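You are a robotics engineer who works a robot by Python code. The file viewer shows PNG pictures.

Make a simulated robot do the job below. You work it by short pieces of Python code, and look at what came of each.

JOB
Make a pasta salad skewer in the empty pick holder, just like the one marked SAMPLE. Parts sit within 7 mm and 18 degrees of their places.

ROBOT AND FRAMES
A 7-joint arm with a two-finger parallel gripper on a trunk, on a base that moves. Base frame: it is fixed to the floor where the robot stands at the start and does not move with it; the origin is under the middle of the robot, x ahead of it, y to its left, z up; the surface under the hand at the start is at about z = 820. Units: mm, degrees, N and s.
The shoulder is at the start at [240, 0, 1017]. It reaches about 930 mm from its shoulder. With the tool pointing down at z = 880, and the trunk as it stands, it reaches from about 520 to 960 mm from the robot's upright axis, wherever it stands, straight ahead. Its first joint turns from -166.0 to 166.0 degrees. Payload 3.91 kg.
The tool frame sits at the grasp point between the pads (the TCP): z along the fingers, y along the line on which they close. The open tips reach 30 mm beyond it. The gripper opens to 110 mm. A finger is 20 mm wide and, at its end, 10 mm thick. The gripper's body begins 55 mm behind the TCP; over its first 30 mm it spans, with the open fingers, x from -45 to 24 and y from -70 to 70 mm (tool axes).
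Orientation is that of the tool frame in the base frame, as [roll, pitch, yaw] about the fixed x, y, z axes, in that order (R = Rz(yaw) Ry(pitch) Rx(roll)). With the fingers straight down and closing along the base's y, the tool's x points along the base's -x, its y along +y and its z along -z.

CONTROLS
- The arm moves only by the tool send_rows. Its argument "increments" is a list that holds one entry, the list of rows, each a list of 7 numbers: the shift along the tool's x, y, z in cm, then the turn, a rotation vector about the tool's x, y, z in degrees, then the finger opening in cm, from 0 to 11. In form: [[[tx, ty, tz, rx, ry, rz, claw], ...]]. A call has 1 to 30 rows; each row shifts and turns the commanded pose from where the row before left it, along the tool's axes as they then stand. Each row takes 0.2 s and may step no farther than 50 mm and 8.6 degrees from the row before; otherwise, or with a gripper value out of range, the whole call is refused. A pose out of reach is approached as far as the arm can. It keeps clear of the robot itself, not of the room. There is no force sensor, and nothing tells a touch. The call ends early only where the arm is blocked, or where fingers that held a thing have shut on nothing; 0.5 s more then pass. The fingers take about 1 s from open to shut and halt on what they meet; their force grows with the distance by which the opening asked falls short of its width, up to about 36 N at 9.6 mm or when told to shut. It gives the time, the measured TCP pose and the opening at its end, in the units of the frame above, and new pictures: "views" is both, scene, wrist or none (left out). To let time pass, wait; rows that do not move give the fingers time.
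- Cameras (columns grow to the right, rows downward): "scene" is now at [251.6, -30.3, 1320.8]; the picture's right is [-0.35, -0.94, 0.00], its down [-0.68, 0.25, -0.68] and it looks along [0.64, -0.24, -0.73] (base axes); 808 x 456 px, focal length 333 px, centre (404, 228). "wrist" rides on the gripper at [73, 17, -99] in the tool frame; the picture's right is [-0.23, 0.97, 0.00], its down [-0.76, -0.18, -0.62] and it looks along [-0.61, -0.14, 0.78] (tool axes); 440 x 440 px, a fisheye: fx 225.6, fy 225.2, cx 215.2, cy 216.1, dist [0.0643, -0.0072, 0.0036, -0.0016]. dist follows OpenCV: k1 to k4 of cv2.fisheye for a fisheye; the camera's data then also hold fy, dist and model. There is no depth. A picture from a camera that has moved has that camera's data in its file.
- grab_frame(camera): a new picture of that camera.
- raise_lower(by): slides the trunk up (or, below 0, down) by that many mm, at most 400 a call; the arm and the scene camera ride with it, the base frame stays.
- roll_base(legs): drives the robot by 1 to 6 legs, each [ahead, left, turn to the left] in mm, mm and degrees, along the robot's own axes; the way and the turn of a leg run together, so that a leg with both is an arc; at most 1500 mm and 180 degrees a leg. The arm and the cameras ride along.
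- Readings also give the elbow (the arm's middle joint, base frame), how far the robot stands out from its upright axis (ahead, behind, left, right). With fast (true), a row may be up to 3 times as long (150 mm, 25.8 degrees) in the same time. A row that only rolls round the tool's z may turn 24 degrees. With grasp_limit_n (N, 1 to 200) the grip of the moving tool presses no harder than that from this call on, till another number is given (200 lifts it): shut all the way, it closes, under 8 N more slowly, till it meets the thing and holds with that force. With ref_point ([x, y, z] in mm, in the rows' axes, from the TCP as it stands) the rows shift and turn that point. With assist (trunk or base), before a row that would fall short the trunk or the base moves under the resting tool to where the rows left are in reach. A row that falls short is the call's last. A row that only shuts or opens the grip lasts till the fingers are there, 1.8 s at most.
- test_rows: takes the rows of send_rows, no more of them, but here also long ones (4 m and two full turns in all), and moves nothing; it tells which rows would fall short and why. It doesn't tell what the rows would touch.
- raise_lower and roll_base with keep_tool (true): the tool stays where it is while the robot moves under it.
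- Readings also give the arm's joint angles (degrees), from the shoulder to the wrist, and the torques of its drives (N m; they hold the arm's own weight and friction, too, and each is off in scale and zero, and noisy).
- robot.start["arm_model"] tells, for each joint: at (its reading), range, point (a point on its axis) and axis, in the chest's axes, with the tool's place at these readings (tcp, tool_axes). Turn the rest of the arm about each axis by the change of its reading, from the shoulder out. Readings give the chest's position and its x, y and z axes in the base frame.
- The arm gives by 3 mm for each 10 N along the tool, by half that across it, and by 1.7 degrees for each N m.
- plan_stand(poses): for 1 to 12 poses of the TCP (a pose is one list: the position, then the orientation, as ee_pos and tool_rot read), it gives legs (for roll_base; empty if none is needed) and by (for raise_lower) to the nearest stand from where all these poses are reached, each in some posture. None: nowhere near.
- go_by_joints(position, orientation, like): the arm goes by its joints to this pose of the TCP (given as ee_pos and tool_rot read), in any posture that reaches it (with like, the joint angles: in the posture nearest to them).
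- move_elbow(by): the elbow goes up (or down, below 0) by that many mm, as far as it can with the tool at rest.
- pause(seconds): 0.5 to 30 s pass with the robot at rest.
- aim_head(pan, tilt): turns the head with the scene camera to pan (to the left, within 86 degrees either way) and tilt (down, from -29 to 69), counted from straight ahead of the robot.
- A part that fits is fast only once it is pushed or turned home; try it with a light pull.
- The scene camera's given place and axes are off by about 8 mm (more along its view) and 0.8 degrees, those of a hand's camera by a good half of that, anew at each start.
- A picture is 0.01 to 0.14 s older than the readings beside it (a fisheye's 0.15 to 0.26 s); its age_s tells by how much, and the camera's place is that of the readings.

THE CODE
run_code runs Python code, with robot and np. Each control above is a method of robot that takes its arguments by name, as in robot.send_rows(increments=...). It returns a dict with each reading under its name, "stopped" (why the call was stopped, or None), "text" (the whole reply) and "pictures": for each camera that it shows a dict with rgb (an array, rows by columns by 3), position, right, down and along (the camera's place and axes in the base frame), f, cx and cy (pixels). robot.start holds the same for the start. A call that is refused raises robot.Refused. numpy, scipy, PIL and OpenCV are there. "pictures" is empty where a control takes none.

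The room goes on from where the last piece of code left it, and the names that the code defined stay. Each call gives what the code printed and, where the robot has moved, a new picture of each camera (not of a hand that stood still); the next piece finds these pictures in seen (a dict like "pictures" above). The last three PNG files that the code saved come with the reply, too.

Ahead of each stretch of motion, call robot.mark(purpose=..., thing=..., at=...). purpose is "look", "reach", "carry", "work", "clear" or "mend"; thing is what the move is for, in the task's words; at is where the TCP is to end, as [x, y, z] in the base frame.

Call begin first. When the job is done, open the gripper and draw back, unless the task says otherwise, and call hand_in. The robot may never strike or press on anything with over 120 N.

Request:
begin()

```text
The code runs in /workdir/runs/start0.
time: 0.0
ee_pos: [465.4, -122.5, 1118.1]
tool_rot: [-179.9, 0.0, -179.9]
opening: 110.0
joint angles: [-38.0, 107.1, 41.8, 124.1, 44.8, 115.2, 75.7]
joint torques: [0.62, 11.67, -4.52, -3.74, -0.01, -0.07, 0.08]
elbow: [519.5, 191.0, 1147.9]
trunk travel left (down, up): [-532.0, 150.0]
robot x, y, heading: [-1.7, 0.1, 0.1]
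stands out: [593.0, 340.0, 340.0, 340.0]
chest position: [140.2, 0.0, 1016.7]
chest axes: [[1.0, 0.0, 0.0], [0.0, 1.0, 0.0], [0.0, 0.0, 1.0]]
head pan, tilt: [-20.3, 46.8]
at 0 s; pictures: scene, wrist
```

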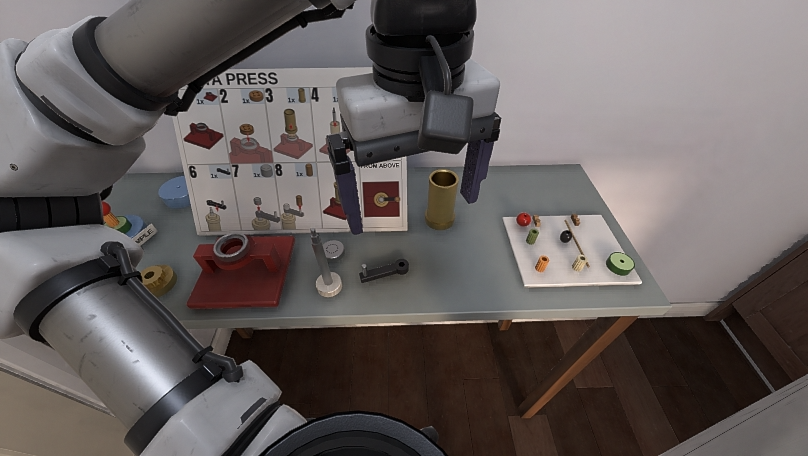

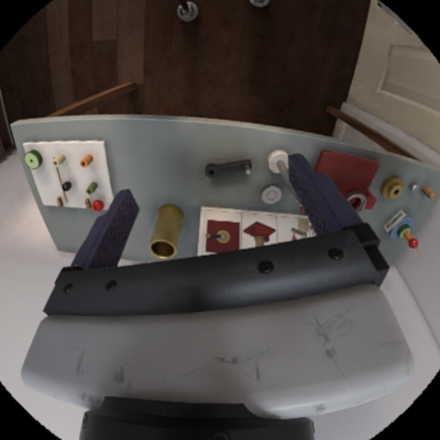

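```python
from PIL import Image
import cv2, json
s=robot.start
print(s.keys())
print(s['arm_model'])
for k,p in s['pictures'].items():
    print(k,{a:b for a,b in p.items() if a!='rgb'})
def crop(p,box,sc,name):
    im=Image.fromarray(p['rgb'] if isinstance(p,dict) else p).crop(box)
    im=im.resize((int(im.width*sc),int(im.height*sc)),Image.BICUBIC); im.save(name)
crop(s['pictures']['scene'],(480,190,670,310),6,'a.png')
crop(s['pictures']['scene'],(80,150,270,320),5,'b.png')
crop(s['pictures']['wrist'],(320,130,440,290),6,'c.png')
```

```text
dict_keys(['stopped', 'text', 'time', 'ee_pos', 'tool_rot', 'opening', 'joint angles', 'joint torques', 'elbow', 'trunk travel left (down, up)', 'robot x, y, heading', 'stands out', 'chest position', 'chest axes', 'head pan, tilt', 'pictures', 'arm_model'])
{'at': [-38.02, 107.05, 41.85, 124.1, 44.81, 115.16, 75.65], 'range': [[-164.0, 164.0], [-66.0, 124.0], [-147.0, 147.0], [2.0, 147.0], [-164.0, 164.0], [-115.0, 115.0], [-172.0, 172.0]], 'point': [[100.0, 0.0, 100.0], [100.0, 0.0, 0.0], [181.3, 63.6, 31.7], [379.6, 188.7, 130.7], [380.4, 91.8, 202.4], [325.5, -122.8, 306.5], [325.5, -122.8, 236.5]], 'axis': [[0.0, 0.0, -1.0], [0.6159, -0.7878, 0.0], [0.7532, 0.5888, 0.2933], [0.613, -0.4664, -0.6378], [-0.2245, -0.8767, 0.4254], [0.9688, -0.248, 0.0001], [0.0, -0.0002, -1.0]], 'slides': [False, False, False, False, False, False, False], 'tcp': [325.5, -122.8, 101.5], 'tool_axes': [[-1.0, 0.0003, 0.0], [0.0003, 1.0, -0.0002], [0.0, -0.0002, -1.0]]}
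scene {'position': array([ 251.6,  -30.3, 1320.8]), 'right': array([-0.3477, -0.9376,  0.    ]), 'down': array([-0.6833,  0.2534, -0.6847]), 'along': array([ 0.642 , -0.2381, -0.7288]), 'f': 332.7, 'cx': 404.0, 'cy': 228.0, 'age_s': 0.022}
wrist {'position': array([ 393.3, -106.1, 1216.3]), 'right': array([ 2.268e-01,  9.740e-01, -3.000e-04]), 'down': array([ 0.7619, -0.1772,  0.6229]), 'along': array([ 0.6067, -0.1414, -0.7822]), 'f': 225.6, 'cx': 215.2, 'cy': 216.1, 'fy': 225.2, 'dist': array([ 0.0643, -0.0072,  0.0036, -0.0016]), 'model': 'fisheye', 'age_s': 0.175}
at 0 s; pictures: a.png, b.png, c.png
```

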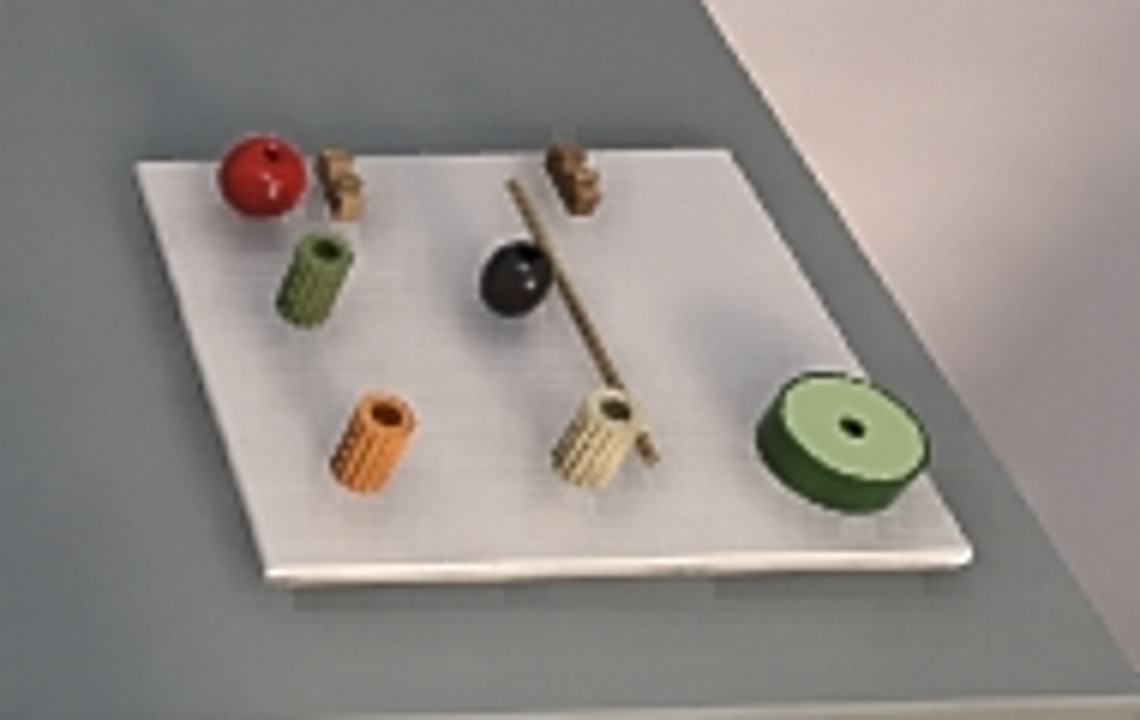

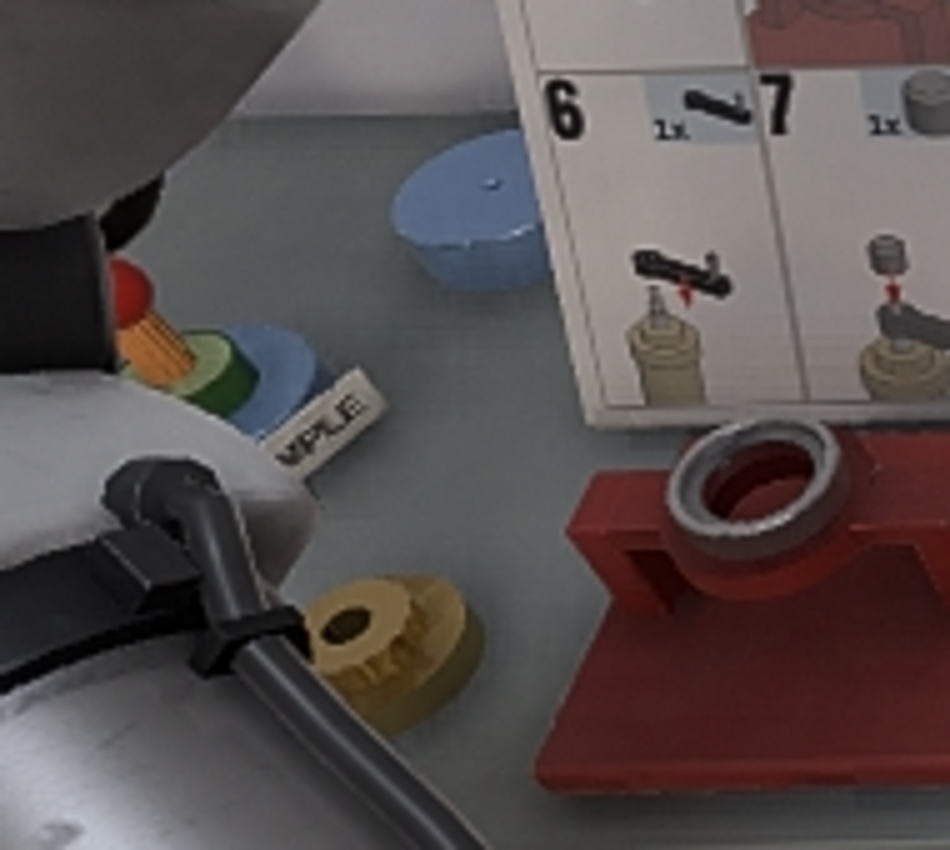

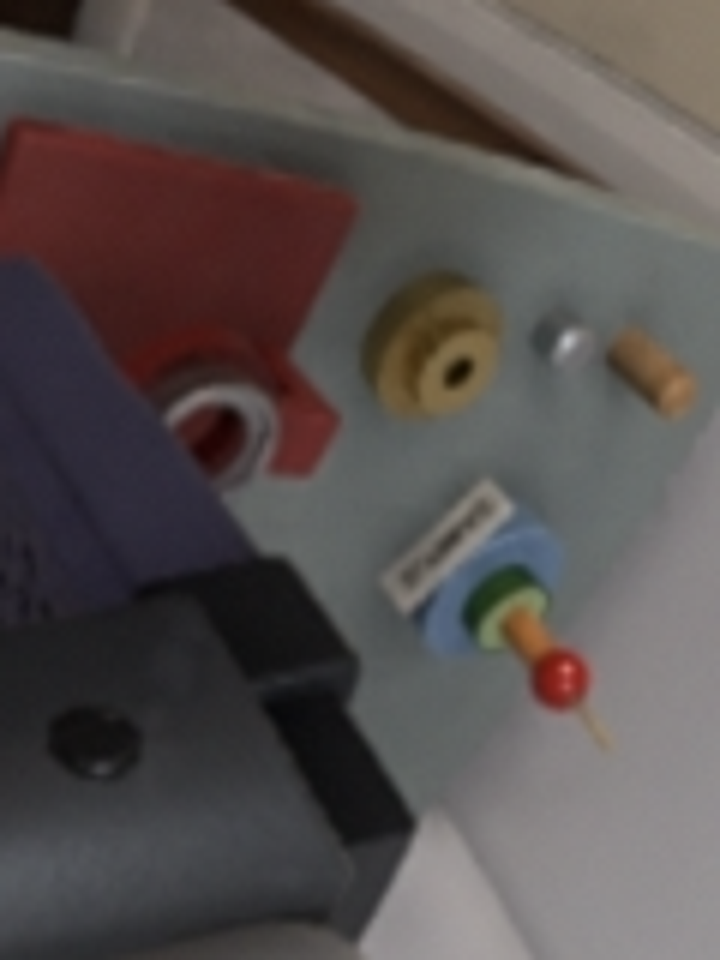

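```python
from scipy.spatial.transform import Rotation as Rot
def ray(p,u,v):
    if p.get('model')=='fisheye':
        K=np.array([[p['f'],0,p['cx']],[0,p['fy'],p['cy']],[0,0,1.]])
        xd=(u-p['cx'])/p['f']; yd=(v-p['cy'])/p['fy']
        td=np.hypot(xd,yd); k=p['dist']; t=td
        for i in range(20):
            f=t*(1+k[0]*t**2+k[1]*t**4+k[2]*t**6+k[3]*t**8)-td
            df=1+3*k[0]*t**2+5*k[1]*t**4+7*k[2]*t**6+9*k[3]*t**8
            t-=f/df
        d=np.array([np.sin(t)*xd/max(td,1e-9),np.sin(t)*yd/max(td,1e-9),np.cos(t)])
    else:
        d=np.array([(u-p['cx'])/p['f'],(v-p['cy'])/p['f'],1.])
    w=d[0]*np.array(p['right'])+d[1]*np.array(p['down'])+d[2]*np.array(p['along'])
    return np.array(p['position'],float),w/np.linalg.norm(w)
def onz(p,u,v,z):
    o,d=ray(p,u,v); return o+d*(z-o[2])/d[2]
def proj(p,X):
    X=np.array(X,float)-p['position']
    x,y,z=X@p['right'],X@p['down'],X@p['along']
    if p.get('model')=='fisheye':
        r=np.hypot(x,y); t=np.arctan2(r,z); k=p['dist']
        td=t*(1+k[0]*t**2+k[1]*t**4+k[2]*t**6+k[3]*t**8)
        return np.array([p['cx']+p['f']*td*x/r,p['cy']+p['fy']*td*y/r]).T
    return np.array([p['cx']+p['f']*x/z,p['cy']+p['f']*y/z]).T
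def tri(obs):
    A=np.zeros((3,3));b=np.zeros(3)
    rs=[ray(*o) for o in obs]
    for o,d in rs:
        M=np.eye(3)-np.outer(d,d);A+=M;b+=M@o
    X=np.linalg.solve(A,b)
    return X,[float(np.linalg.norm(np.cross(X-o,d)).round(1)) for o,d in rs]
np.set_printoptions(precision=1,suppress=True)
S0=s['pictures']['scene'];W0=s['pictures']['wrist']
for n,(u,v) in dict(tableFR=(671,304),tableBR=(581,164),tableF=(250,317),tableB=(130,174),holder=(178,195),sample=(125,228),boardL=(198,235),boardR=(408,231),trayFL=(524,286),trayFR=(642,282),trayBR=(602,215),trayBL=(503,217)).items():
    print(n,onz(S0,u,v,820))
crop(W0,(10,125,130,235),8,'a.png')
crop(W0,(0,0,440,440),2.5,'b.png')
```

```text
tableFR [ 368.6 -557.9  820. ]
tableBR [ 745.2 -689.3  820. ]
tableF [592.2 114.5 820. ]
tableB [1094.2  369.4  820. ]
holder [968.4 252.9 820. ]
sample [893.1 346.4 820. ]
boardL [819.6 204.  820. ]
boardR [ 682.  -198.7  820. ]
trayFL [ 486.3 -344.5  820. ]
trayFR [ 420.  -547.7  820. ]
trayBR [ 581.  -605.3  820. ]
trayBL [ 649.5 -403.   820. ]
at 0 s; pictures: a.png, b.png
```

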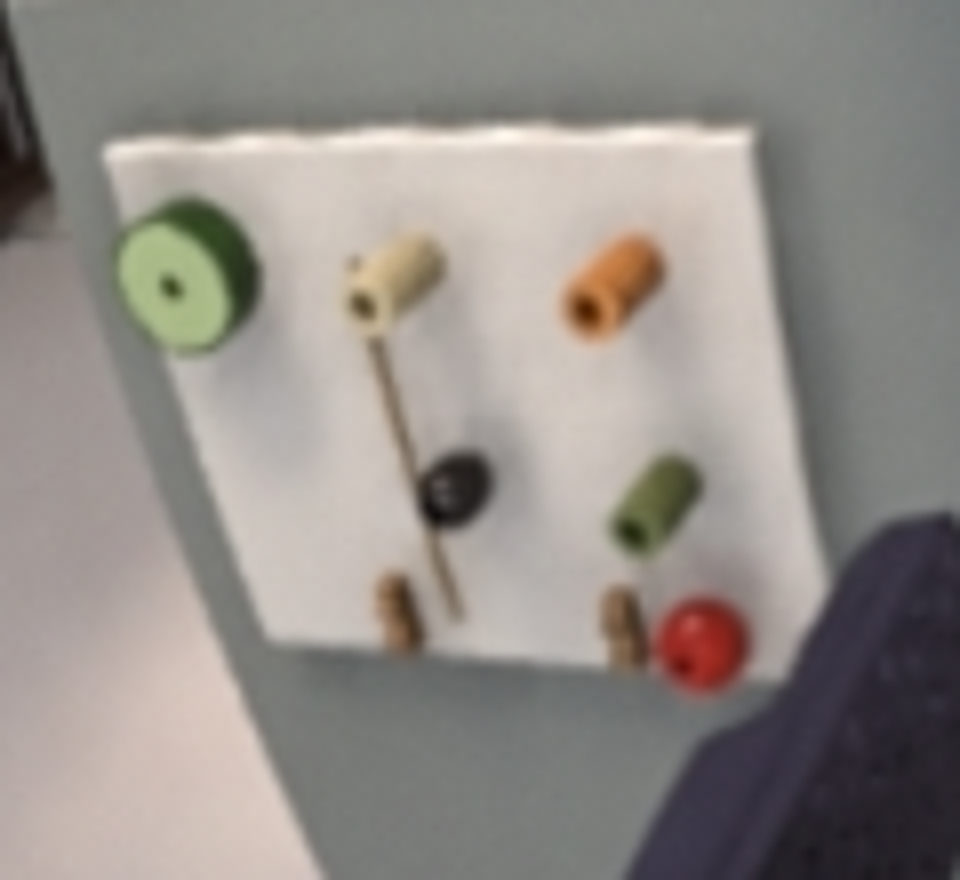

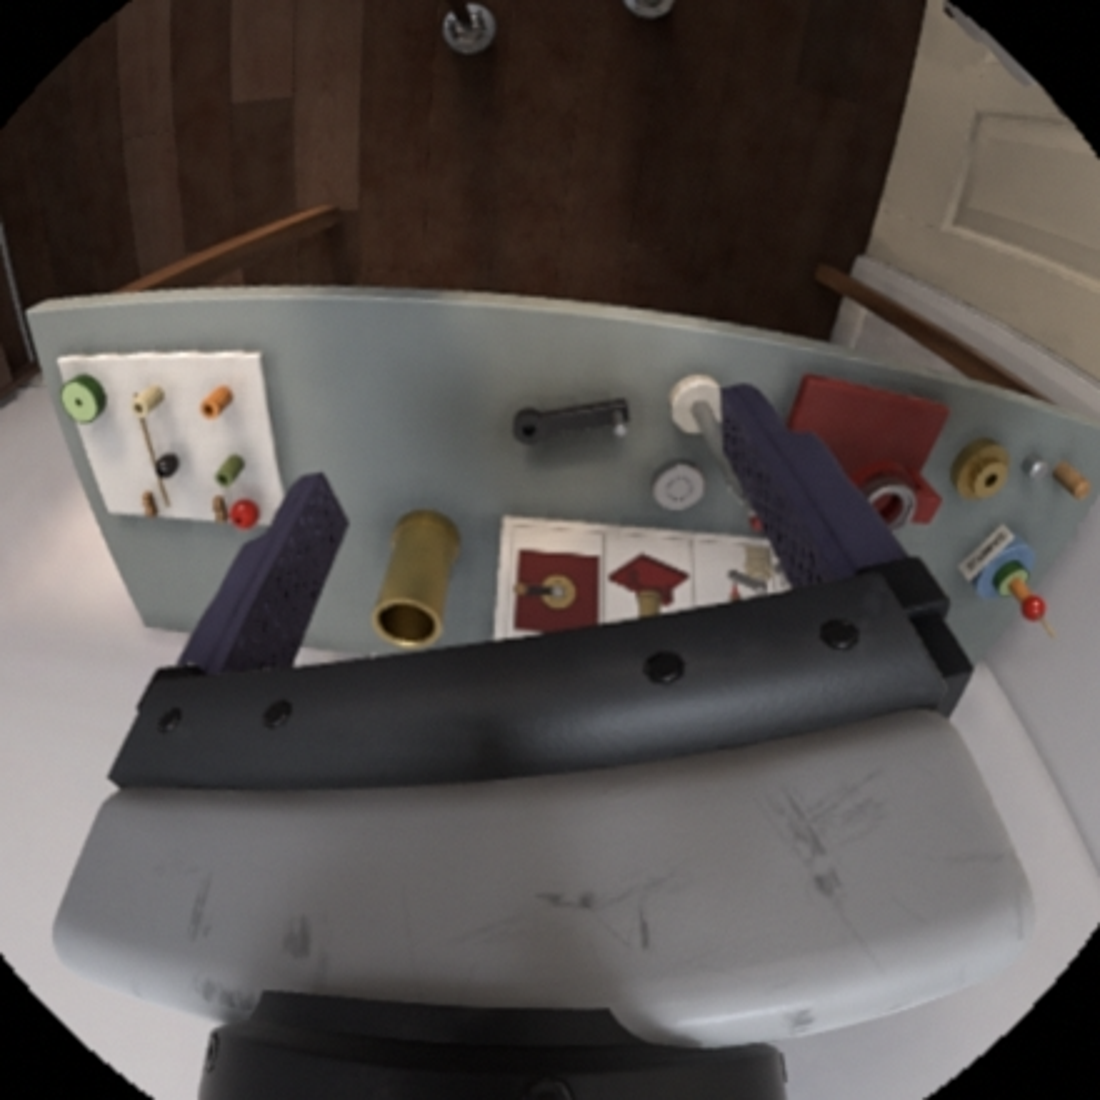

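```python
def sc(x,y): return (480+x/6-0.5,190+y/6-0.5)
def wc(x,y): return (10+x/8-0.5,125+y/8-0.5)
pts={'cuc_hole':((852,427),(172,287)),'or_hole':((386,412),(585,311)),'cream_hole':((615,408),(364,302)),'green_hole':((326,249),(631,533)),'tom_hole':((271,155),(683,668)),'tom_c':((262,176),(703,643)),'pick_far':((512,181),(460,618)),'pick_near':((655,463),(352,258)),'trayFL':((266,572),(753,133)),'trayFR':((972,549),(104,150)),'trayBR':((728,150),(268,637))}
for k,(a,b) in pts.items():
    print(k,*tri([(S0,*sc(*a)),(W0,*wc(*b))]))
def sb(x,y): return (80+x/5-0.5,150+y/5-0.5)
def wb(x,y): return (320+x/6-0.5,130+y/6-0.5)
pts={'die_hole':((345,627),(459,372)),'samp_tom':((120,292),(560,680)),'label':((360,368),(404,612)),'ring':((755,477),(212,432))}
for k,(a,b) in pts.items():
    print(k,*tri([(S0,*sb(*a)),(W0,*wb(*b))]))
crop(S0,(150,50,430,250),4,'a.png')
```

```text
cuc_hole [ 440.8 -479.3  884.4] [2.8, 2.8]
or_hole [ 476.2 -345.2  910.9] [0.7, 0.7]
cream_hole [ 458.9 -405.2  904.7] [2.3, 2.3]
green_hole [ 521.3 -353.9  923.6] [1.2, 1.2]
tom_hole [ 552.1 -355.5  930.1] [1.2, 1.2]
tom_c [ 551.9 -354.4  922. ] [1.7, 1.7]
pick_far [ 543.8 -444.1  894.1] [3.3, 3.3]
pick_near [ 454.  -428.4  876.3] [2.1, 2.1]
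trayFL [ 460.3 -308.4  879.8] [0.4, 0.4]
trayFR [ 404.3 -494.4  868.3] [2.9, 2.9]
trayBR [ 538.5 -526.1  882.6] [4.2, 4.2]
die_hole [723.6 271.2 832.7] [6.5, 6.5]
samp_tom [861.9 334.5 893.3] [5.6, 5.6]
label [868.6 287.3 827.8] [7.0, 7.0]
ring [675.4 110.2 899.2] [8.7, 8.7]
at 0 s; pictures: a.png
```

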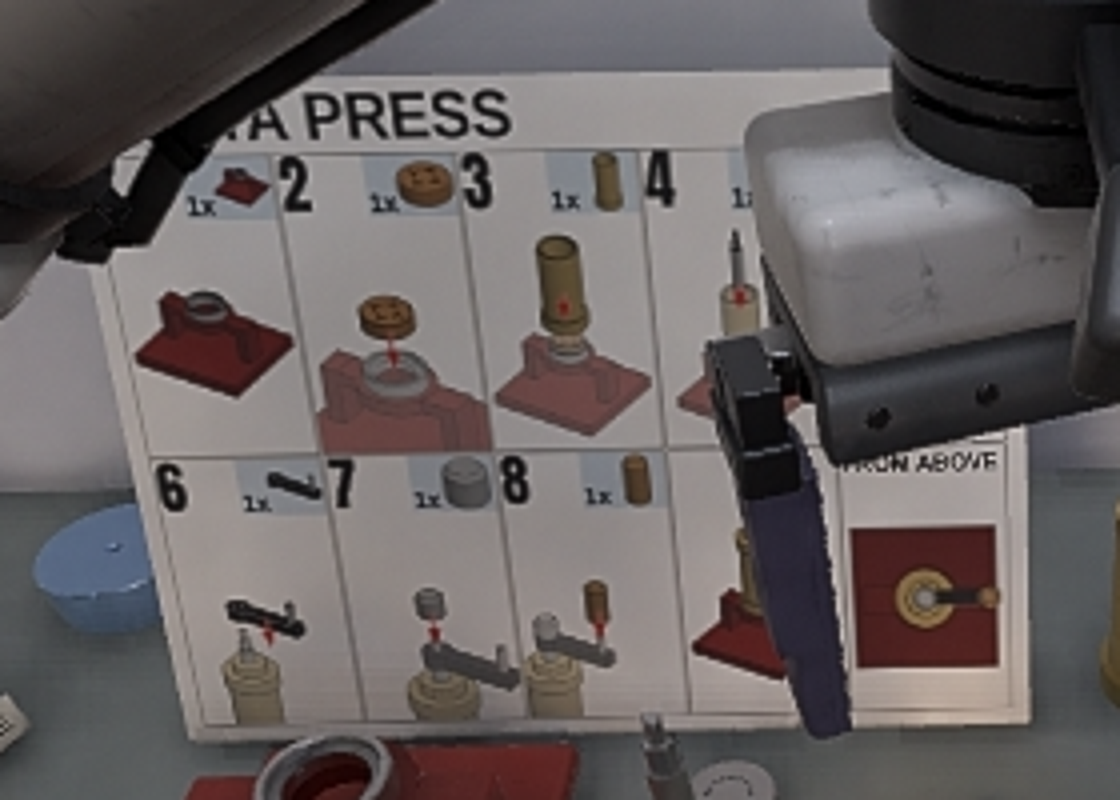

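```python
A=onz(S0,671,304,820);B=onz(S0,250,317,820)
U=(B-A)/np.linalg.norm(B-A);Wd=np.array([U[1],-U[0],0]);Z=np.array([0,0,1.])
def uw(X): return np.array([X@U,X@Wd,X[2]])
def xyz(u,w,z): return u*U+w*Wd+z*Z
print(U,np.degrees(np.arctan2(Wd[1],Wd[0])),uw(A),uw(B))
bl=onz(S0,150+188/4,50+742/4,820);br=onz(S0,150+1030/4,50+724/4,820);print('card',uw(bl),uw(br))
for px in [(150+92/4,50+280/4),(150+48/4,50+78/4)]:
    o,d=ray(S0,*px);X=o+d*((bl-o)@U)/(d@U);print('card left edge',uw(X))
print('holder hole',[uw(onz(S0,*sb(491,184),z)) for z in (840,850,860)])
print('holder front bottom',uw(onz(S0,*sb(480,290),820)))
print('holder left top',uw(onz(S0,*sb(392,215),850)))
print('table back',uw(onz(S0,130,174,820)),uw(onz(S0,581,164,820)))
for px in [(868,240),(925,0),(835,335)]: print('left wall',uw(onz(W0,px[0]/2.5,px[1]/2.5,0)))
for px in [(820,275),(335,215)]: print('leg',uw(onz(W0,px[0]/2.5,px[1]/2.5,0)))
print('leg',uw(onz(S0,522,418,0)),'right wall',uw(onz(S0,705,320,0)),uw(onz(S0,770,392,0)))
print('sample',uw(onz(W0,*wb(495,590),850)),uw(onz(S0,*sb(240,385),850)))
print('table left',uw(onz(W0,*wb(440,800),820)))
AM=s['arm_model']
def fk_chest(q):
    R=np.eye(3);t=np.zeros(3);P=[]
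    for i in range(7):
        p=np.array(AM['point'][i]);a=np.array(AM['axis'][i]);a=a/np.linalg.norm(a)
        P.append(R@p+t)
        Ri=Rot.from_rotvec(a*np.radians(q[i]-AM['at'][i])).as_matrix()
        t=R@(p-Ri@p)+t;R=R@Ri
    return R@np.array(AM['tcp'])+t,R@np.array(AM['tool_axes']).T,np.array(P)
print(fk_chest([0,90,0,0,0,0,0]))
```

```text
[0.3 0.9 0. ] -18.386575066378978 [-413.2  525.8  820. ] [295.4 525.8 820. ]
card [453.6 712.1 820. ] [ 27.6 709.9 820. ]
card left edge [ 453.6  823.  1012.6]
card left edge [ 453.6  863.8 1086.2]
holder hole [array([539.1, 845.7, 840. ]), array([528.9, 833.3, 850. ]), array([518.7, 820.8, 860. ])]
holder front bottom [533.  797.3 820. ]
holder left top [562.6 813.6 850. ]
table back [695.7 921.9 820. ] [-419.   924.5  820. ]
left wall [758.7 460.1   0. ]
left wall [763.5 -95.7   0. ]
left wall [748.  694.4   0. ]
leg [664.9 564.7   0. ]
leg [-385.5  551.6    0. ]
leg [-378.3  550.6    0. ] right wall [-1273.9   898.5     0. ] [-1325.    604.6     0. ]
sample [557.5 691.  850. ] [574.2 712.8 850. ]
table left [682.3 870.2 820. ]
(array([1025.1,   -0. ,    0.1]), array([[ 0., -0.,  1.],
       [ 0.,  1.,  0.],
       [-1.,  0.,  0.]]), array([[100. ,   0. , 100. ],
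       [100. ,   0. ,   0. ],
       [208. ,   0. ,   0. ],
       [460. ,  -0. ,  35.3],
       [575.3,  -0. ,   0.1],
       [820.1,  -0.1,   0.1],
       [890.1,  -0.1,   0.1]]))
at 0 s; pictures: none, as the robot has not moved
```

```python
for k,(a,z) in {'cuc':((852,427),846),'or':((386,412),858),'or_b':((360,470),828),'cream':((615,408),858),'cream_b':((582,466),828),'green':((326,249),858),'tom':((262,176),841),'olive':((516,279),840),'pick_far':((512,181),830),'pick_near':((655,463),830),'restR':((573,178),833),'restL':((340,185),833)}.items():
    X=onz(S0,*sc(*a),z);print(k,X,uw(X))
crop(S0,(310,0,520,250),4,'a.png')
crop(W0,(60,140,400,300),4,'b.png')
```

```text
cuc [ 458.9 -523.1  846. ] [-351.6  600.5  846. ]
or [ 505.5 -386.8  858. ] [-207.6  601.7  858. ]
or_b [ 506.  -388.7  828. ] [-209.2  602.8  828. ]
cream [ 483.4 -450.7  858. ] [-275.3  600.9  858. ]
cream_b [ 483.7 -453.1  828. ] [-277.4  602.   828. ]
green [ 566.5 -409.2  858. ] [-209.6  666.7  858. ]
tom [ 614.  -422.9  841. ] [-207.6  716.1  841. ]
olive [ 546.3 -473.6  840. ] [-277.1  667.8  840. ]
pick_far [ 590.2 -511.5  830. ] [-299.2  721.4  830. ]
pick_near [ 476.  -472.9  830. ] [-298.7  600.9  830. ]
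restR [ 582.1 -529.2  833. ] [-318.5  719.3  833. ]
restL [ 607.1 -452.   833. ] [-237.4  718.7  833. ]
at 0 s; pictures: a.png, b.png
```

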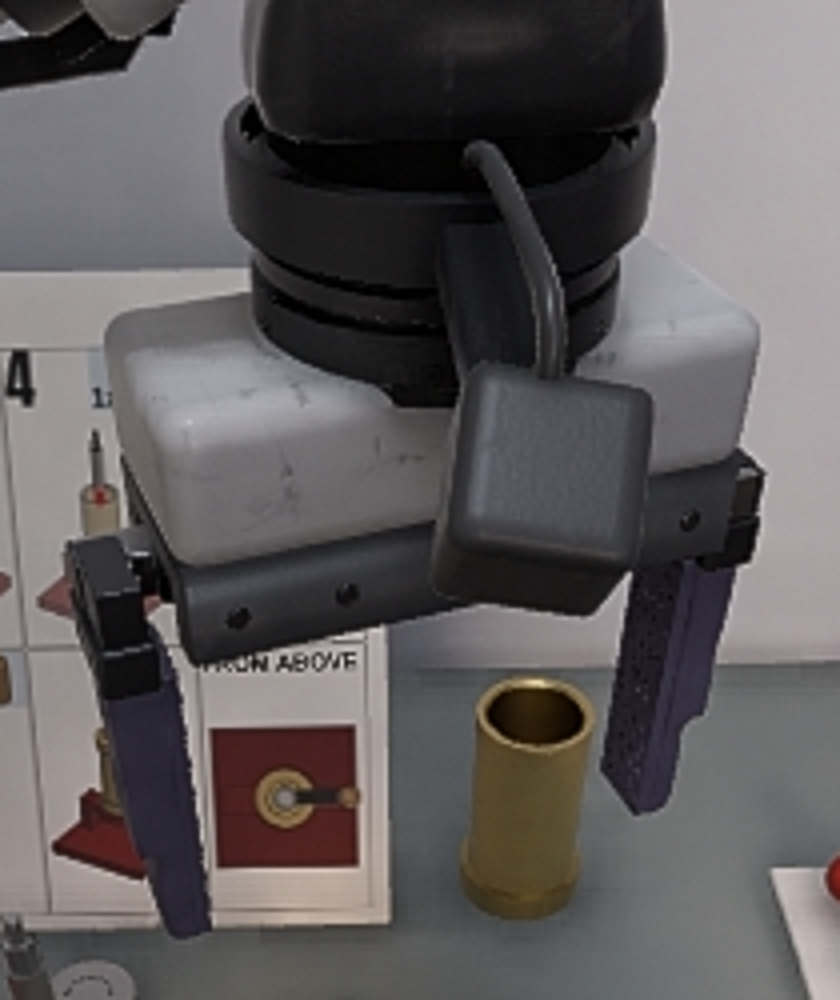

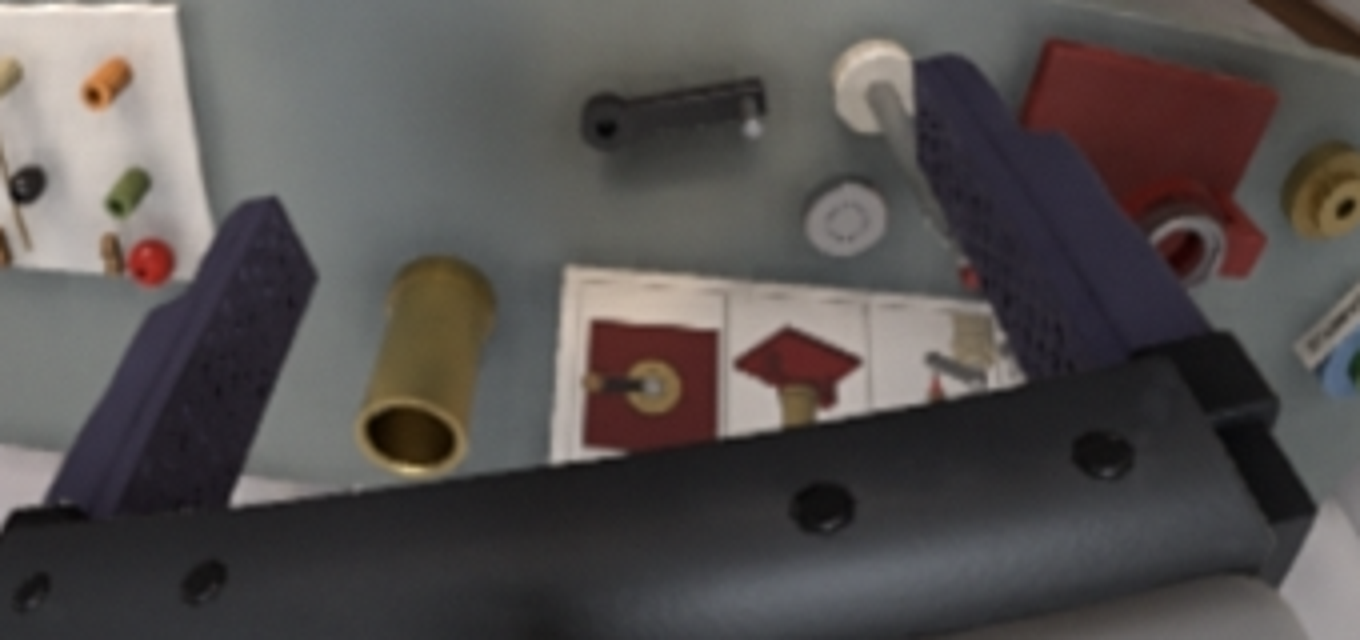

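```python
from scipy.optimize import least_squares
def Rtool(az,tilt):
    """az: direction (deg, from table depth w toward left u) in which the camera side (tool x) faces; tilt>0: fingers point toward that side (camera above), <0: camera below"""
    a=np.radians(az);t=np.radians(tilt);h=np.cos(a)*Wd+np.sin(a)*U
    z=np.sin(t)*h-np.cos(t)*Z;x=np.cos(t)*h+np.sin(t)*Z
    return np.column_stack([x,np.cross(z,x),z])
def rpy(R): return Rot.from_matrix(R).as_euler('xyz',degrees=True)
def Rof(r): return Rot.from_euler('xyz',r['tool_rot'],degrees=True).as_matrix()
rng=np.array(AM['range'])
def ik(P,R,chest,q0,wq=0.02):
    def f(q):
        p,Rq,_=fk_chest(q)
        return np.r_[p+chest-P,300*Rot.from_matrix(Rq@R.T).as_rotvec(),wq*(q-q0)]
    r=least_squares(f,np.clip(q0,rng[:,0]+.01,rng[:,1]-.01),bounds=(rng[:,0],rng[:,1]))
    return r.x,np.linalg.norm(r.fun[:6]),fk_chest(r.x)[2]+chest
q0=np.array(s['joint angles'])
poses={'pickgrasp':(xyz(-299,620,860),Rtool(0,50)),'insert':(xyz(540,820,940),Rtool(125,-40)),'cucgrasp':(xyz(-340,600,860),Rtool(-90,30)),'thread':(xyz(540,833,980),Rtool(-80,30)),'threadlow':(xyz(540,833,880),Rtool(-80,30))}
for base in [(0,0),(174,73),(190,130)]:
    ch=np.array([140+base[0],base[1],1017.]);print(base)
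    for k,(P,R) in poses.items():
        best=None
        for j7 in(-120,0,120):
            qq=q0.copy();qq[6]=j7;qq[3]=80;qq[5]=80;qq[0]=-60 if P[1]>0 else 20
            o=ik(P,R,ch,qq)
            c=o[1]+0.01*np.linalg.norm(o[0]-qq)
            if best is None or c<best[0]: best=(c,o)
        q,e,J=best[1];print(' ',k,q,round(e,1),'elbow',uw(J[3]),'wrist',uw(J[5]))
print(robot.plan_stand(poses=[list(P)+list(rpy(R)) for P,R in poses.values()])['text'])
```

```text
(0, 0)
  pickgrasp [  22.8  111.4  108.6  115.7  121.8   90.3 -124. ] 0.0 elbow [  16.4  563.6 1137.7] wrist [-299.   463.   991.8]
  insert [-34.9  94.   67.8  11.2  71.   96.7 -89.2] 42.8 elbow [ 343.3  468.1 1055.4] wrist [ 610.9  708.5 1093.9]
  cucgrasp [  5.2  89.8  86.9 106.6  91.2  63.1  -3.9] 0.0 elbow [ 123.4  586.3 1017.8] wrist [-237.5  600.  1037.5]
  thread [-31.4  99.   73.6  11.2  76.6 105.4 109.9] 87.5 elbow [ 324.   482.4 1082.9] wrist [ 572.3  737.1 1149. ]
  threadlow [-31.2  92.2  77.9  11.2  74.8  99.6 113.4] 77.4 elbow [ 327.2  486.9 1038. ] wrist [ 578.6  746.1 1059.1]
(174, 73)
  pickgrasp [  50.7  108.5  109.8  102.   112.7  101.1 -132.1] 0.0 elbow [ -12.9  643.8 1119.7] wrist [-299.   463.   991.8]
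  insert [ -71.5   87.2   74.7   82.1   59.7   85.4 -119.5] 0.0 elbow [ 559.8  404.9 1008.7] wrist [ 647.9  744.4 1097. ]
  cucgrasp [ 28.2  90.4  87.3 104.9 102.2  65.4 -27.4] 0.0 elbow [ 103.9  718.6 1021.3] wrist [-237.5  600.  1037.5]
  thread [-59.8  99.2  81.   66.   54.5 100.8  84.8] 0.0 elbow [ 539.6  476.7 1080.2] wrist [ 641.   815.2 1157.5]
  threadlow [-61.7  92.   86.5  70.7  59.2  93.1  87.4] 0.0 elbow [ 548.1  466.5 1031.8] wrist [ 641.   815.2 1057.5]
(190, 130)
  pickgrasp [  58.1  105.7  111.    88.1  113.8   99.5 -125.8] 0.0 elbow [  10.   615.1 1102.5] wrist [-299.   463.   991.8]
  insert [ -72.9   88.2   76.6   92.8   59.3   79.  -126.9] 0.0 elbow [ 619.8  393.5 1013.8] wrist [ 647.9  744.4 1097. ]
  cucgrasp [ 37.   91.1  88.1  92.5 100.3  64.  -23.7] 0.0 elbow [ 110.8  696.9 1025.3] wrist [-237.5  600.  1037.5]
  thread [-61.8 101.4  82.8  77.6  50.6  93.7  77.6] 0.0 elbow [ 599.8  461.7 1092.8] wrist [ 641.   815.2 1157.5]
  threadlow [-63.1  94.2  88.8  81.9  56.5  86.3  80. ] 0.0 elbow [ 608.8  455.2 1044. ] wrist [ 641.   815.2 1057.5]
legs: [[300.0, 0.0, 0.0]]
by: 0.0
at 0 s; pictures: scene, wrist
```

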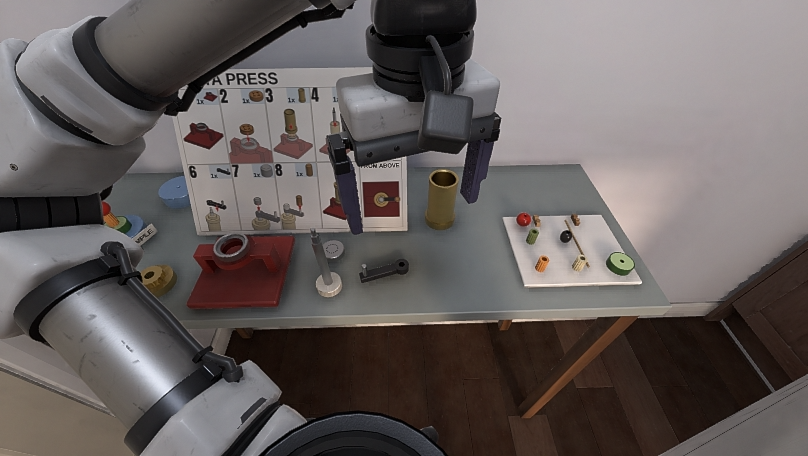

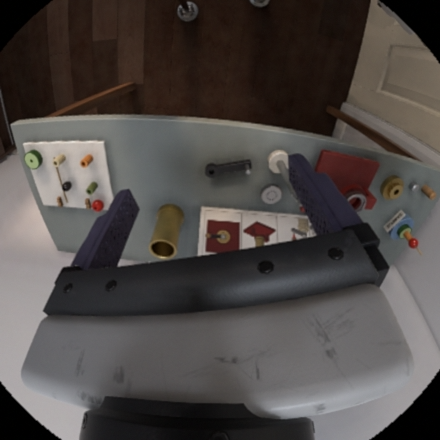

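```python
LOG=[]
def show(r):
    print({k:r[k] for k in ['stopped','time','ee_pos','tool_rot','opening','joint angles','joint torques','robot x, y, heading','chest position','head pan, tilt'] if k in r})
    print('uw tcp',uw(np.array(r['ee_pos'])),'elbow',uw(np.array(r['elbow'])))
    LOG.append(r)
LOG.append(s)
robot.mark(purpose='reach',thing='pick',at=[637,-37,1118])
r=robot.raise_lower(by=110,keep_tool=True);show(r)
r=robot.roll_base(legs=[[172,85,0]]);show(r)
```

```text
{'stopped': None, 'time': 2.2, 'ee_pos': [465.5, -121.9, 1117.8], 'tool_rot': [-179.9, 0.0, -179.9], 'opening': 110.0, 'joint angles': [-40.2, 97.1, 52.3, 138.0, 55.8, 108.4, 74.2], 'joint torques': [0.79, 12.21, -5.39, -3.1, -0.08, 0.03, 0.08], 'robot x, y, heading': [-1.7, 0.1, 0.1], 'chest position': [140.7, 0.8, 1123.8], 'head pan, tilt': [-20.3, 46.8]}
uw tcp [  31.2  480.2 1117.8] elbow [ 363.   437.1 1191.4]
{'stopped': None, 'time': 4.0, 'ee_pos': [632.8, -39.6, 1119.2], 'tool_rot': [180.0, 0.0, 179.7], 'opening': 110.0, 'joint angles': [-40.2, 97.1, 52.2, 137.9, 55.8, 108.4, 74.2], 'joint torques': [0.62, 12.15, -5.29, -3.09, -0.03, -0.08, 0.07], 'robot x, y, heading': [166.2, 83.7, -0.3], 'chest position': [307.8, 84.3, 1123.9], 'head pan, tilt': [-20.3, 46.8]}
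uw tcp [ 162.   613.  1119.2] elbow [ 494.8  569.1 1188.7]
at 4 s; pictures: scene, wrist
```

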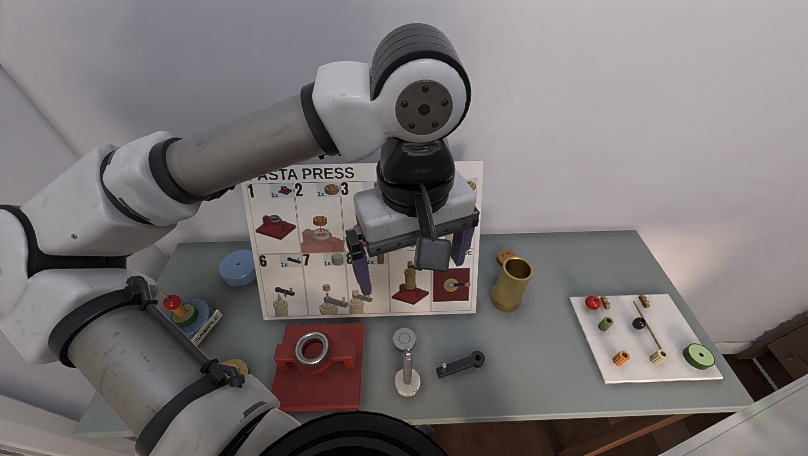

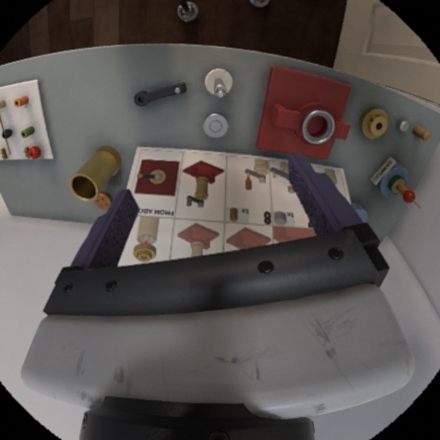

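```python
import copy
S1=copy.deepcopy(seen['scene']);W1=copy.deepcopy(seen['wrist']);r1=r
print({a:b for a,b in S1.items() if a!='rgb'})
crop(S1,(140,235,270,355),8,'a.png')
crop(S1,(565,280,730,390),7,'b.png')
crop(W1,(345,145,435,235),10,'c.png')
```

```text
{'position': array([ 419.6,   53.4, 1428.7]), 'right': array([-0.4, -0.9,  0. ]), 'down': array([-0.7,  0.3, -0.7]), 'along': array([ 0.6, -0.2, -0.7]), 'f': 332.7, 'cx': 404.0, 'cy': 228.0, 'age_s': 0.036}
at 4 s; pictures: a.png, b.png, c.png
```

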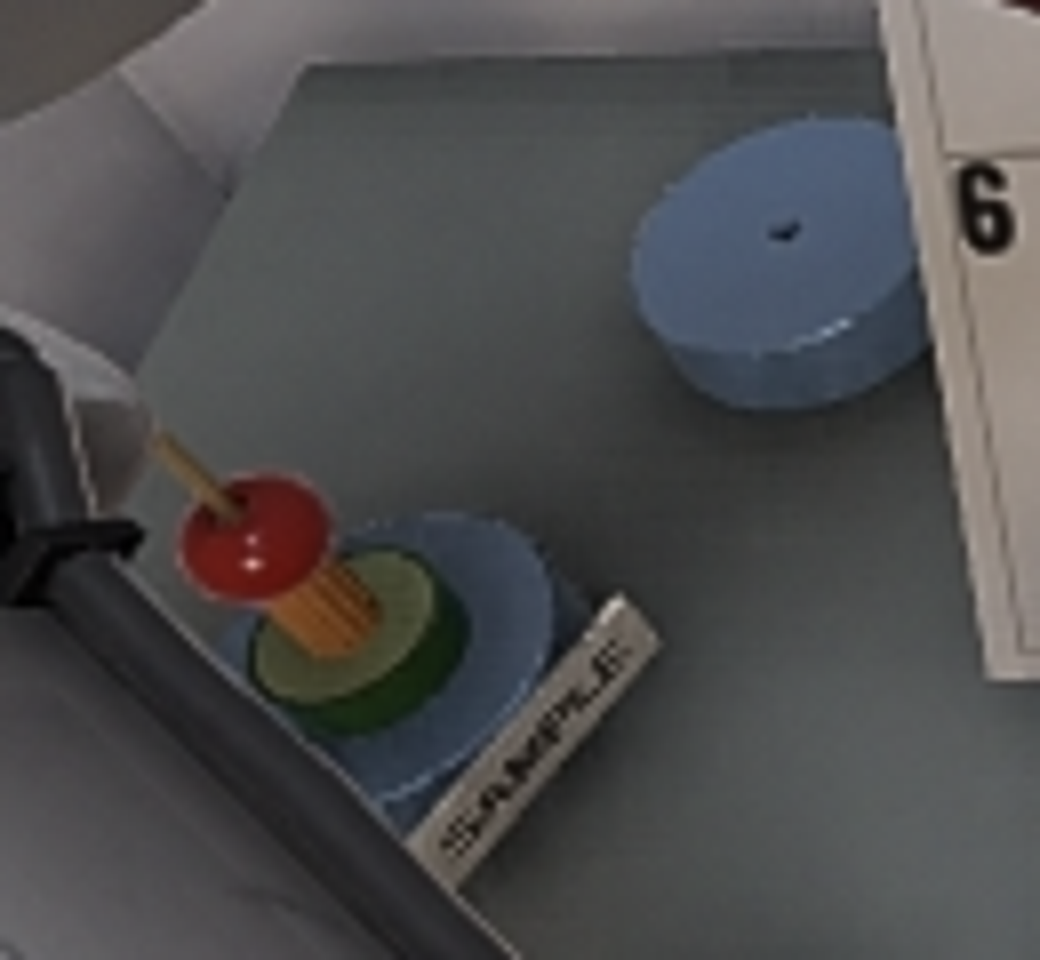

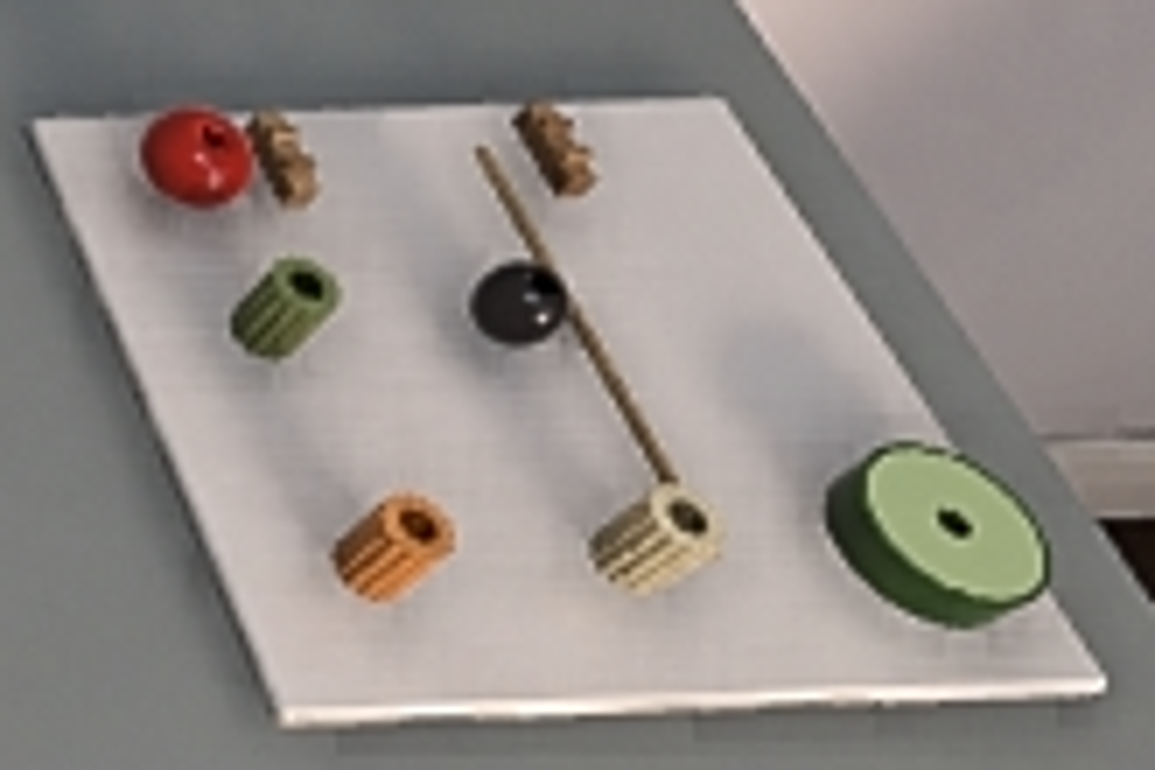

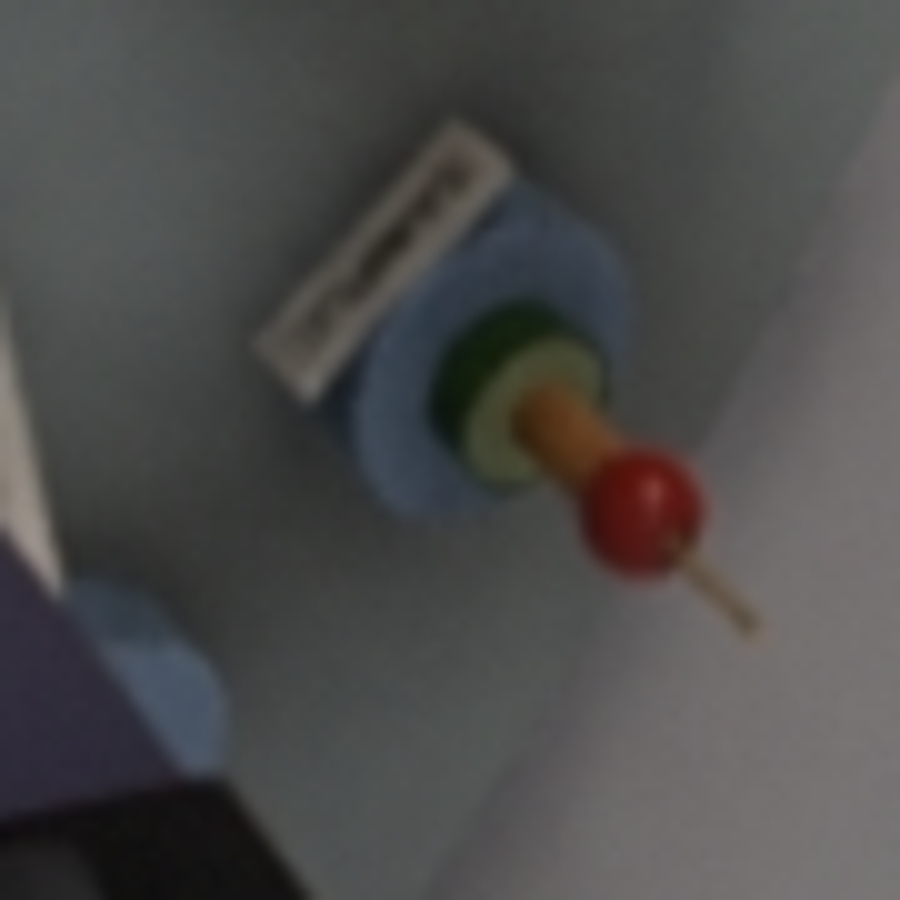

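```python
def cp(x0,y0,s_): return lambda x,y:(x0+x/s_-0.5,y0+y/s_-0.5)
IM={'S0':(S0,s),'W0':(W0,s),'S1':(S1,r1),'W1':(W1,r1)}
OBS=[]
def add(im,conv,sig=0.5,**kw):
    global OBS
    for k,v in kw.items():
        OBS=[o for o in OBS if not(o[0]==im and o[1]==k)]
        OBS.append((im,k,np.array(conv(*v)),sig))
add('S0',sc,cuc=(852,427),orange=(386,412),cream=(615,408),green=(326,249),tomh=(271,155),tom=(262,176),pfar=(512,181),pnear=(655,463),tFL=(266,572),tFR=(972,549),tBR=(728,150),tBL=(136,163))
add('W0',wc,cuc=(172,287),orange=(585,311),cream=(364,302),green=(631,533),tomh=(683,668),tom=(703,643),pfar=(460,618),pnear=(352,258),tFL=(753,133),tFR=(104,150),tBR=(268,637))
add('S1',cp(565,280,7),cuc=(953,522),orange=(418,522),cream=(688,516),green=(307,285),tomh=(213,135),tom=(197,157),pfar=(481,149),tFL=(281,716),tFR=(1105,680),tBR=(721,98),tBL=(33,121))
add('S0',sb,hole=(491,183),lab=(360,368),die=(345,627))
add('W0',wb,stom=(560,680),lab=(404,612),stop=(608,748),die=(459,372))
add('S1',cp(140,235,8),hole=(784,229),stom=(256,537),lab=(620,592),stop=(158,438))
add('W1',cp(345,145,10),stom=(642,513),lab=(308,402),stop=(752,630))
add('W0',cp(60,140,4),F_mp=(273,197),F_mm=(318,273),F_pp=(914,62),F_pm=(918,160))
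add('S0',cp(310,0,4),1.0,F_mp=(637,812),F_mm=(602,770),F_pp=(211,932))
CAL={'S':np.zeros(6),'W':np.zeros(6)}
def cam(p,cal=None):
    c=(cal or CAL)['W' if p.get('model')=='fisheye' else 'S']
    R=np.column_stack([p['right'],p['down'],p['along']])
    q=dict(p);q['position']=np.array(p['position'])+R@c[:3]
    R2=R@Rot.from_rotvec(np.radians(c[3:])).as_matrix()
    q['right'],q['down'],q['along']=R2.T;return q
def fpt(name,r):
    sy=1 if name[2]=='p' else -1;sx=1 if name[3]=='p' else -1
    return np.array(r['ee_pos'])+Rof(r)@np.array([10*sx,sy*r['opening']/2,30])
PT={};EXTRA=[]
def BA(verbose=True):
    global PT
    names=sorted({o[1] for o in OBS if not o[1].startswith('F_')})
    names=[n for n in names if sum(o[1]==n for o in OBS)>1]
    ims=sorted({o[0] for o in OBS})
    x0=np.r_[CAL['S'],CAL['W'],np.zeros(3),np.concatenate([PT[n] if n in PT else tri([(cam(IM[o[0]][0]),*o[2]) for o in OBS if o[1]==n])[0] for n in names])]
    use=[o for o in OBS if o[1] in names or o[1].startswith('F_')]
    def f(x):
        cal={'S':x[:6],'W':x[6:12]};b=x[12:15];P=dict(zip(names,x[15:].reshape(-1,3)))
        C={i:cam(IM[i][0],cal) for i in ims};res=[]
        Rb=Rot.from_euler('z',b[2],degrees=True).as_matrix()
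        for im,k,px,sg in use:
            if k.startswith('F_'): X=fpt(k,IM[im][1])
            else:
                X=P[k]
                if im in('S0','W0'): X=Rb@X+[b[0],b[1],0]
            res.append((proj(C[im],X)-px)/sg)
        ex=[np.atleast_1d(e(P)) for e in EXTRA]
        return np.concatenate(res+[x[:3]/[5,5,8],x[3:6]/.5,x[6:9]/3,x[9:12]/.3,b/[1,1,.1]]+ex)
    o=least_squares(f,x0,loss='soft_l1',f_scale=1.5);x=o.x
    sd=np.sqrt(np.diag(np.linalg.inv(o.jac.T@o.jac)))
    CAL['S'],CAL['W']=x[:6],x[6:12];PT=dict(zip(names,x[15:].reshape(-1,3)))
    with np.printoptions(precision=2):
        print('S',x[:6],sd[:6]);print('W',x[6:12],sd[6:12]);print('base',x[12:15],'cost',round(o.cost,1),len(use))
    for i,u in enumerate(use):
        e=o.fun[2*i:2*i+2]
        if np.linalg.norm(e)>2: print('  res',u[0],u[1],e*u[3])
    if verbose:
        for i,n in enumerate(names):
            if verbose is True or n in verbose: print(n,uw(PT[n]),sd[15+3*i:18+3*i])
BA()
for k in('W0','W1'):
    p,r=IM[k];R=Rof(r);print(R.T@(p['position']-r['ee_pos']),np.round(R.T@p['along'],4).tolist())
```

```text
S [ 2.67  3.85 -1.49 -0.61 -0.08  0.25] [1.58 1.81 1.41 0.27 0.23 0.17]
W [ 5.05 -0.71 -3.34 -0.37  0.3  -0.07] [0.77 0.85 0.55 0.27 0.25 0.19]
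base [ 0.06  0.08 -0.03] cost 18.5 55
  res W0 F_mp [-0.  -1.3]
  res W0 F_mm [0.1 1.8]
  res W0 F_pp [-0.3 -1.4]
cream [-274.5  589.3  854.1] [2.2 4.  3.9]
cuc [-352.7  590.9  839.1] [2.3 4.8 4.2]
die [482.1 591.8 839.8] [5.  4.2 5.6]
green [-208.9  654.1  854.7] [2.4 3.7 4. ]
hole [525.4 823.2 846.6] [4.9 2.9 4.8]
lab [536.1 717.5 840.6] [2.9 2.8 3.6]
orange [-207.8  590.9  853.8] [2.1 3.4 3.8]
pfar [-297.1  707.3  826.9] [2.9 4.8 4.6]
pnear [-299.8  591.2  823. ] [2.9 5.9 6.2]
stom [586.6 700.6 899.9] [3.2 3.3 3.8]
stop [586.9 701.3 940.1] [3.1 3.2 3.4]
tBL [-171.9  722.9  825. ] [2.9 3.8 4.5]
tBR [-381.7  724.2  821.5] [3.  5.7 4.9]
tFL [-169.9  555.9  825.4] [2.  3.1 3.9]
tFR [-378.6  556.2  824.2] [2.3 5.  4.4]
tom [-206.4  701.8  838.4] [2.7 3.9 4.3]
tomh [-208.2  703.6  847.1] [2.7 4.  4.3]
[ 72.1  16.4 -98.2] [-0.6065, -0.1411, 0.7824]
[ 73.2  16.7 -97.6] [-0.607, -0.1411, 0.782]
at 4 s; pictures: none, as the robot has not moved
```

```python
from PIL import ImageDraw
def over(p,box,sc_,name,lines=(),pts=(),gain=1.0,raw=False):
    c=p if raw else cam(p)
    a=np.clip(255*(p['rgb']/255.)**(1/gain),0,255).astype(np.uint8)
    im=Image.fromarray(a).crop(box);im=im.resize((int(im.width*sc_),int(im.height*sc_)),Image.BICUBIC);d=ImageDraw.Draw(im)
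    T=lambda X:tuple((proj(c,X)+0.5-np.array(box[:2]))*sc_)
    for L in lines:
        a,b=np.array(L[0]),np.array(L[1]);d.line([T(a+(b-a)*t) for t in np.linspace(0,1,12)],fill=L[2] if len(L)>2 else (0,255,0))
    for X in pts:
        x,y=T(X);d.ellipse([x-2,y-2,x+2,y+2],fill=(255,0,255))
    im.save(name)
def boxl(lo,hi,R=np.eye(3),P=np.zeros(3),col=(0,255,0)):
    import itertools
    V=[np.array(v) for v in itertools.product(*zip(lo,hi))]
    return [(P+R@a,P+R@b,col) for i,a in enumerate(V) for b in V[:i] if (a!=b).sum()==1]
HB=[((-24,-60,-75),(24,60,-55)),((-45,-58,-112),(30,58,-75)),((-10,55,-45),(10,65,30)),((-10,-65,-45),(10,-55,30))]
for k,box,sc_,n in(('S0',(310,0,520,250),4,'a.png'),('S1',(330,120,500,310),5,'b.png')):
    p,r=IM[k];L=[]
    for lo,hi in HB:L+=boxl(lo,hi,Rof(r),np.array(r['ee_pos']))
    over(p,box,sc_,n,L,[cam(IM['W'+k[1]][0])['position']],gain=1.3)
over(W1,(105,175,155,225),14,'c.png',gain=1.6)
for px in [(262,320),(476,313),(483,161)]: print(uw(onz(cam(S1),*px,818)))
print(uw(tri([(cam(S1),483,160.5),(cam(S0),407,66.5)])[0]))
```

```text
[451.9 701.2 818. ]
[ 24.8 698.4 818. ]
[ -91.6 1203.2  818. ]
[  22.5  854.3 1077.7]
at 4 s; pictures: a.png, b.png, c.png
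```

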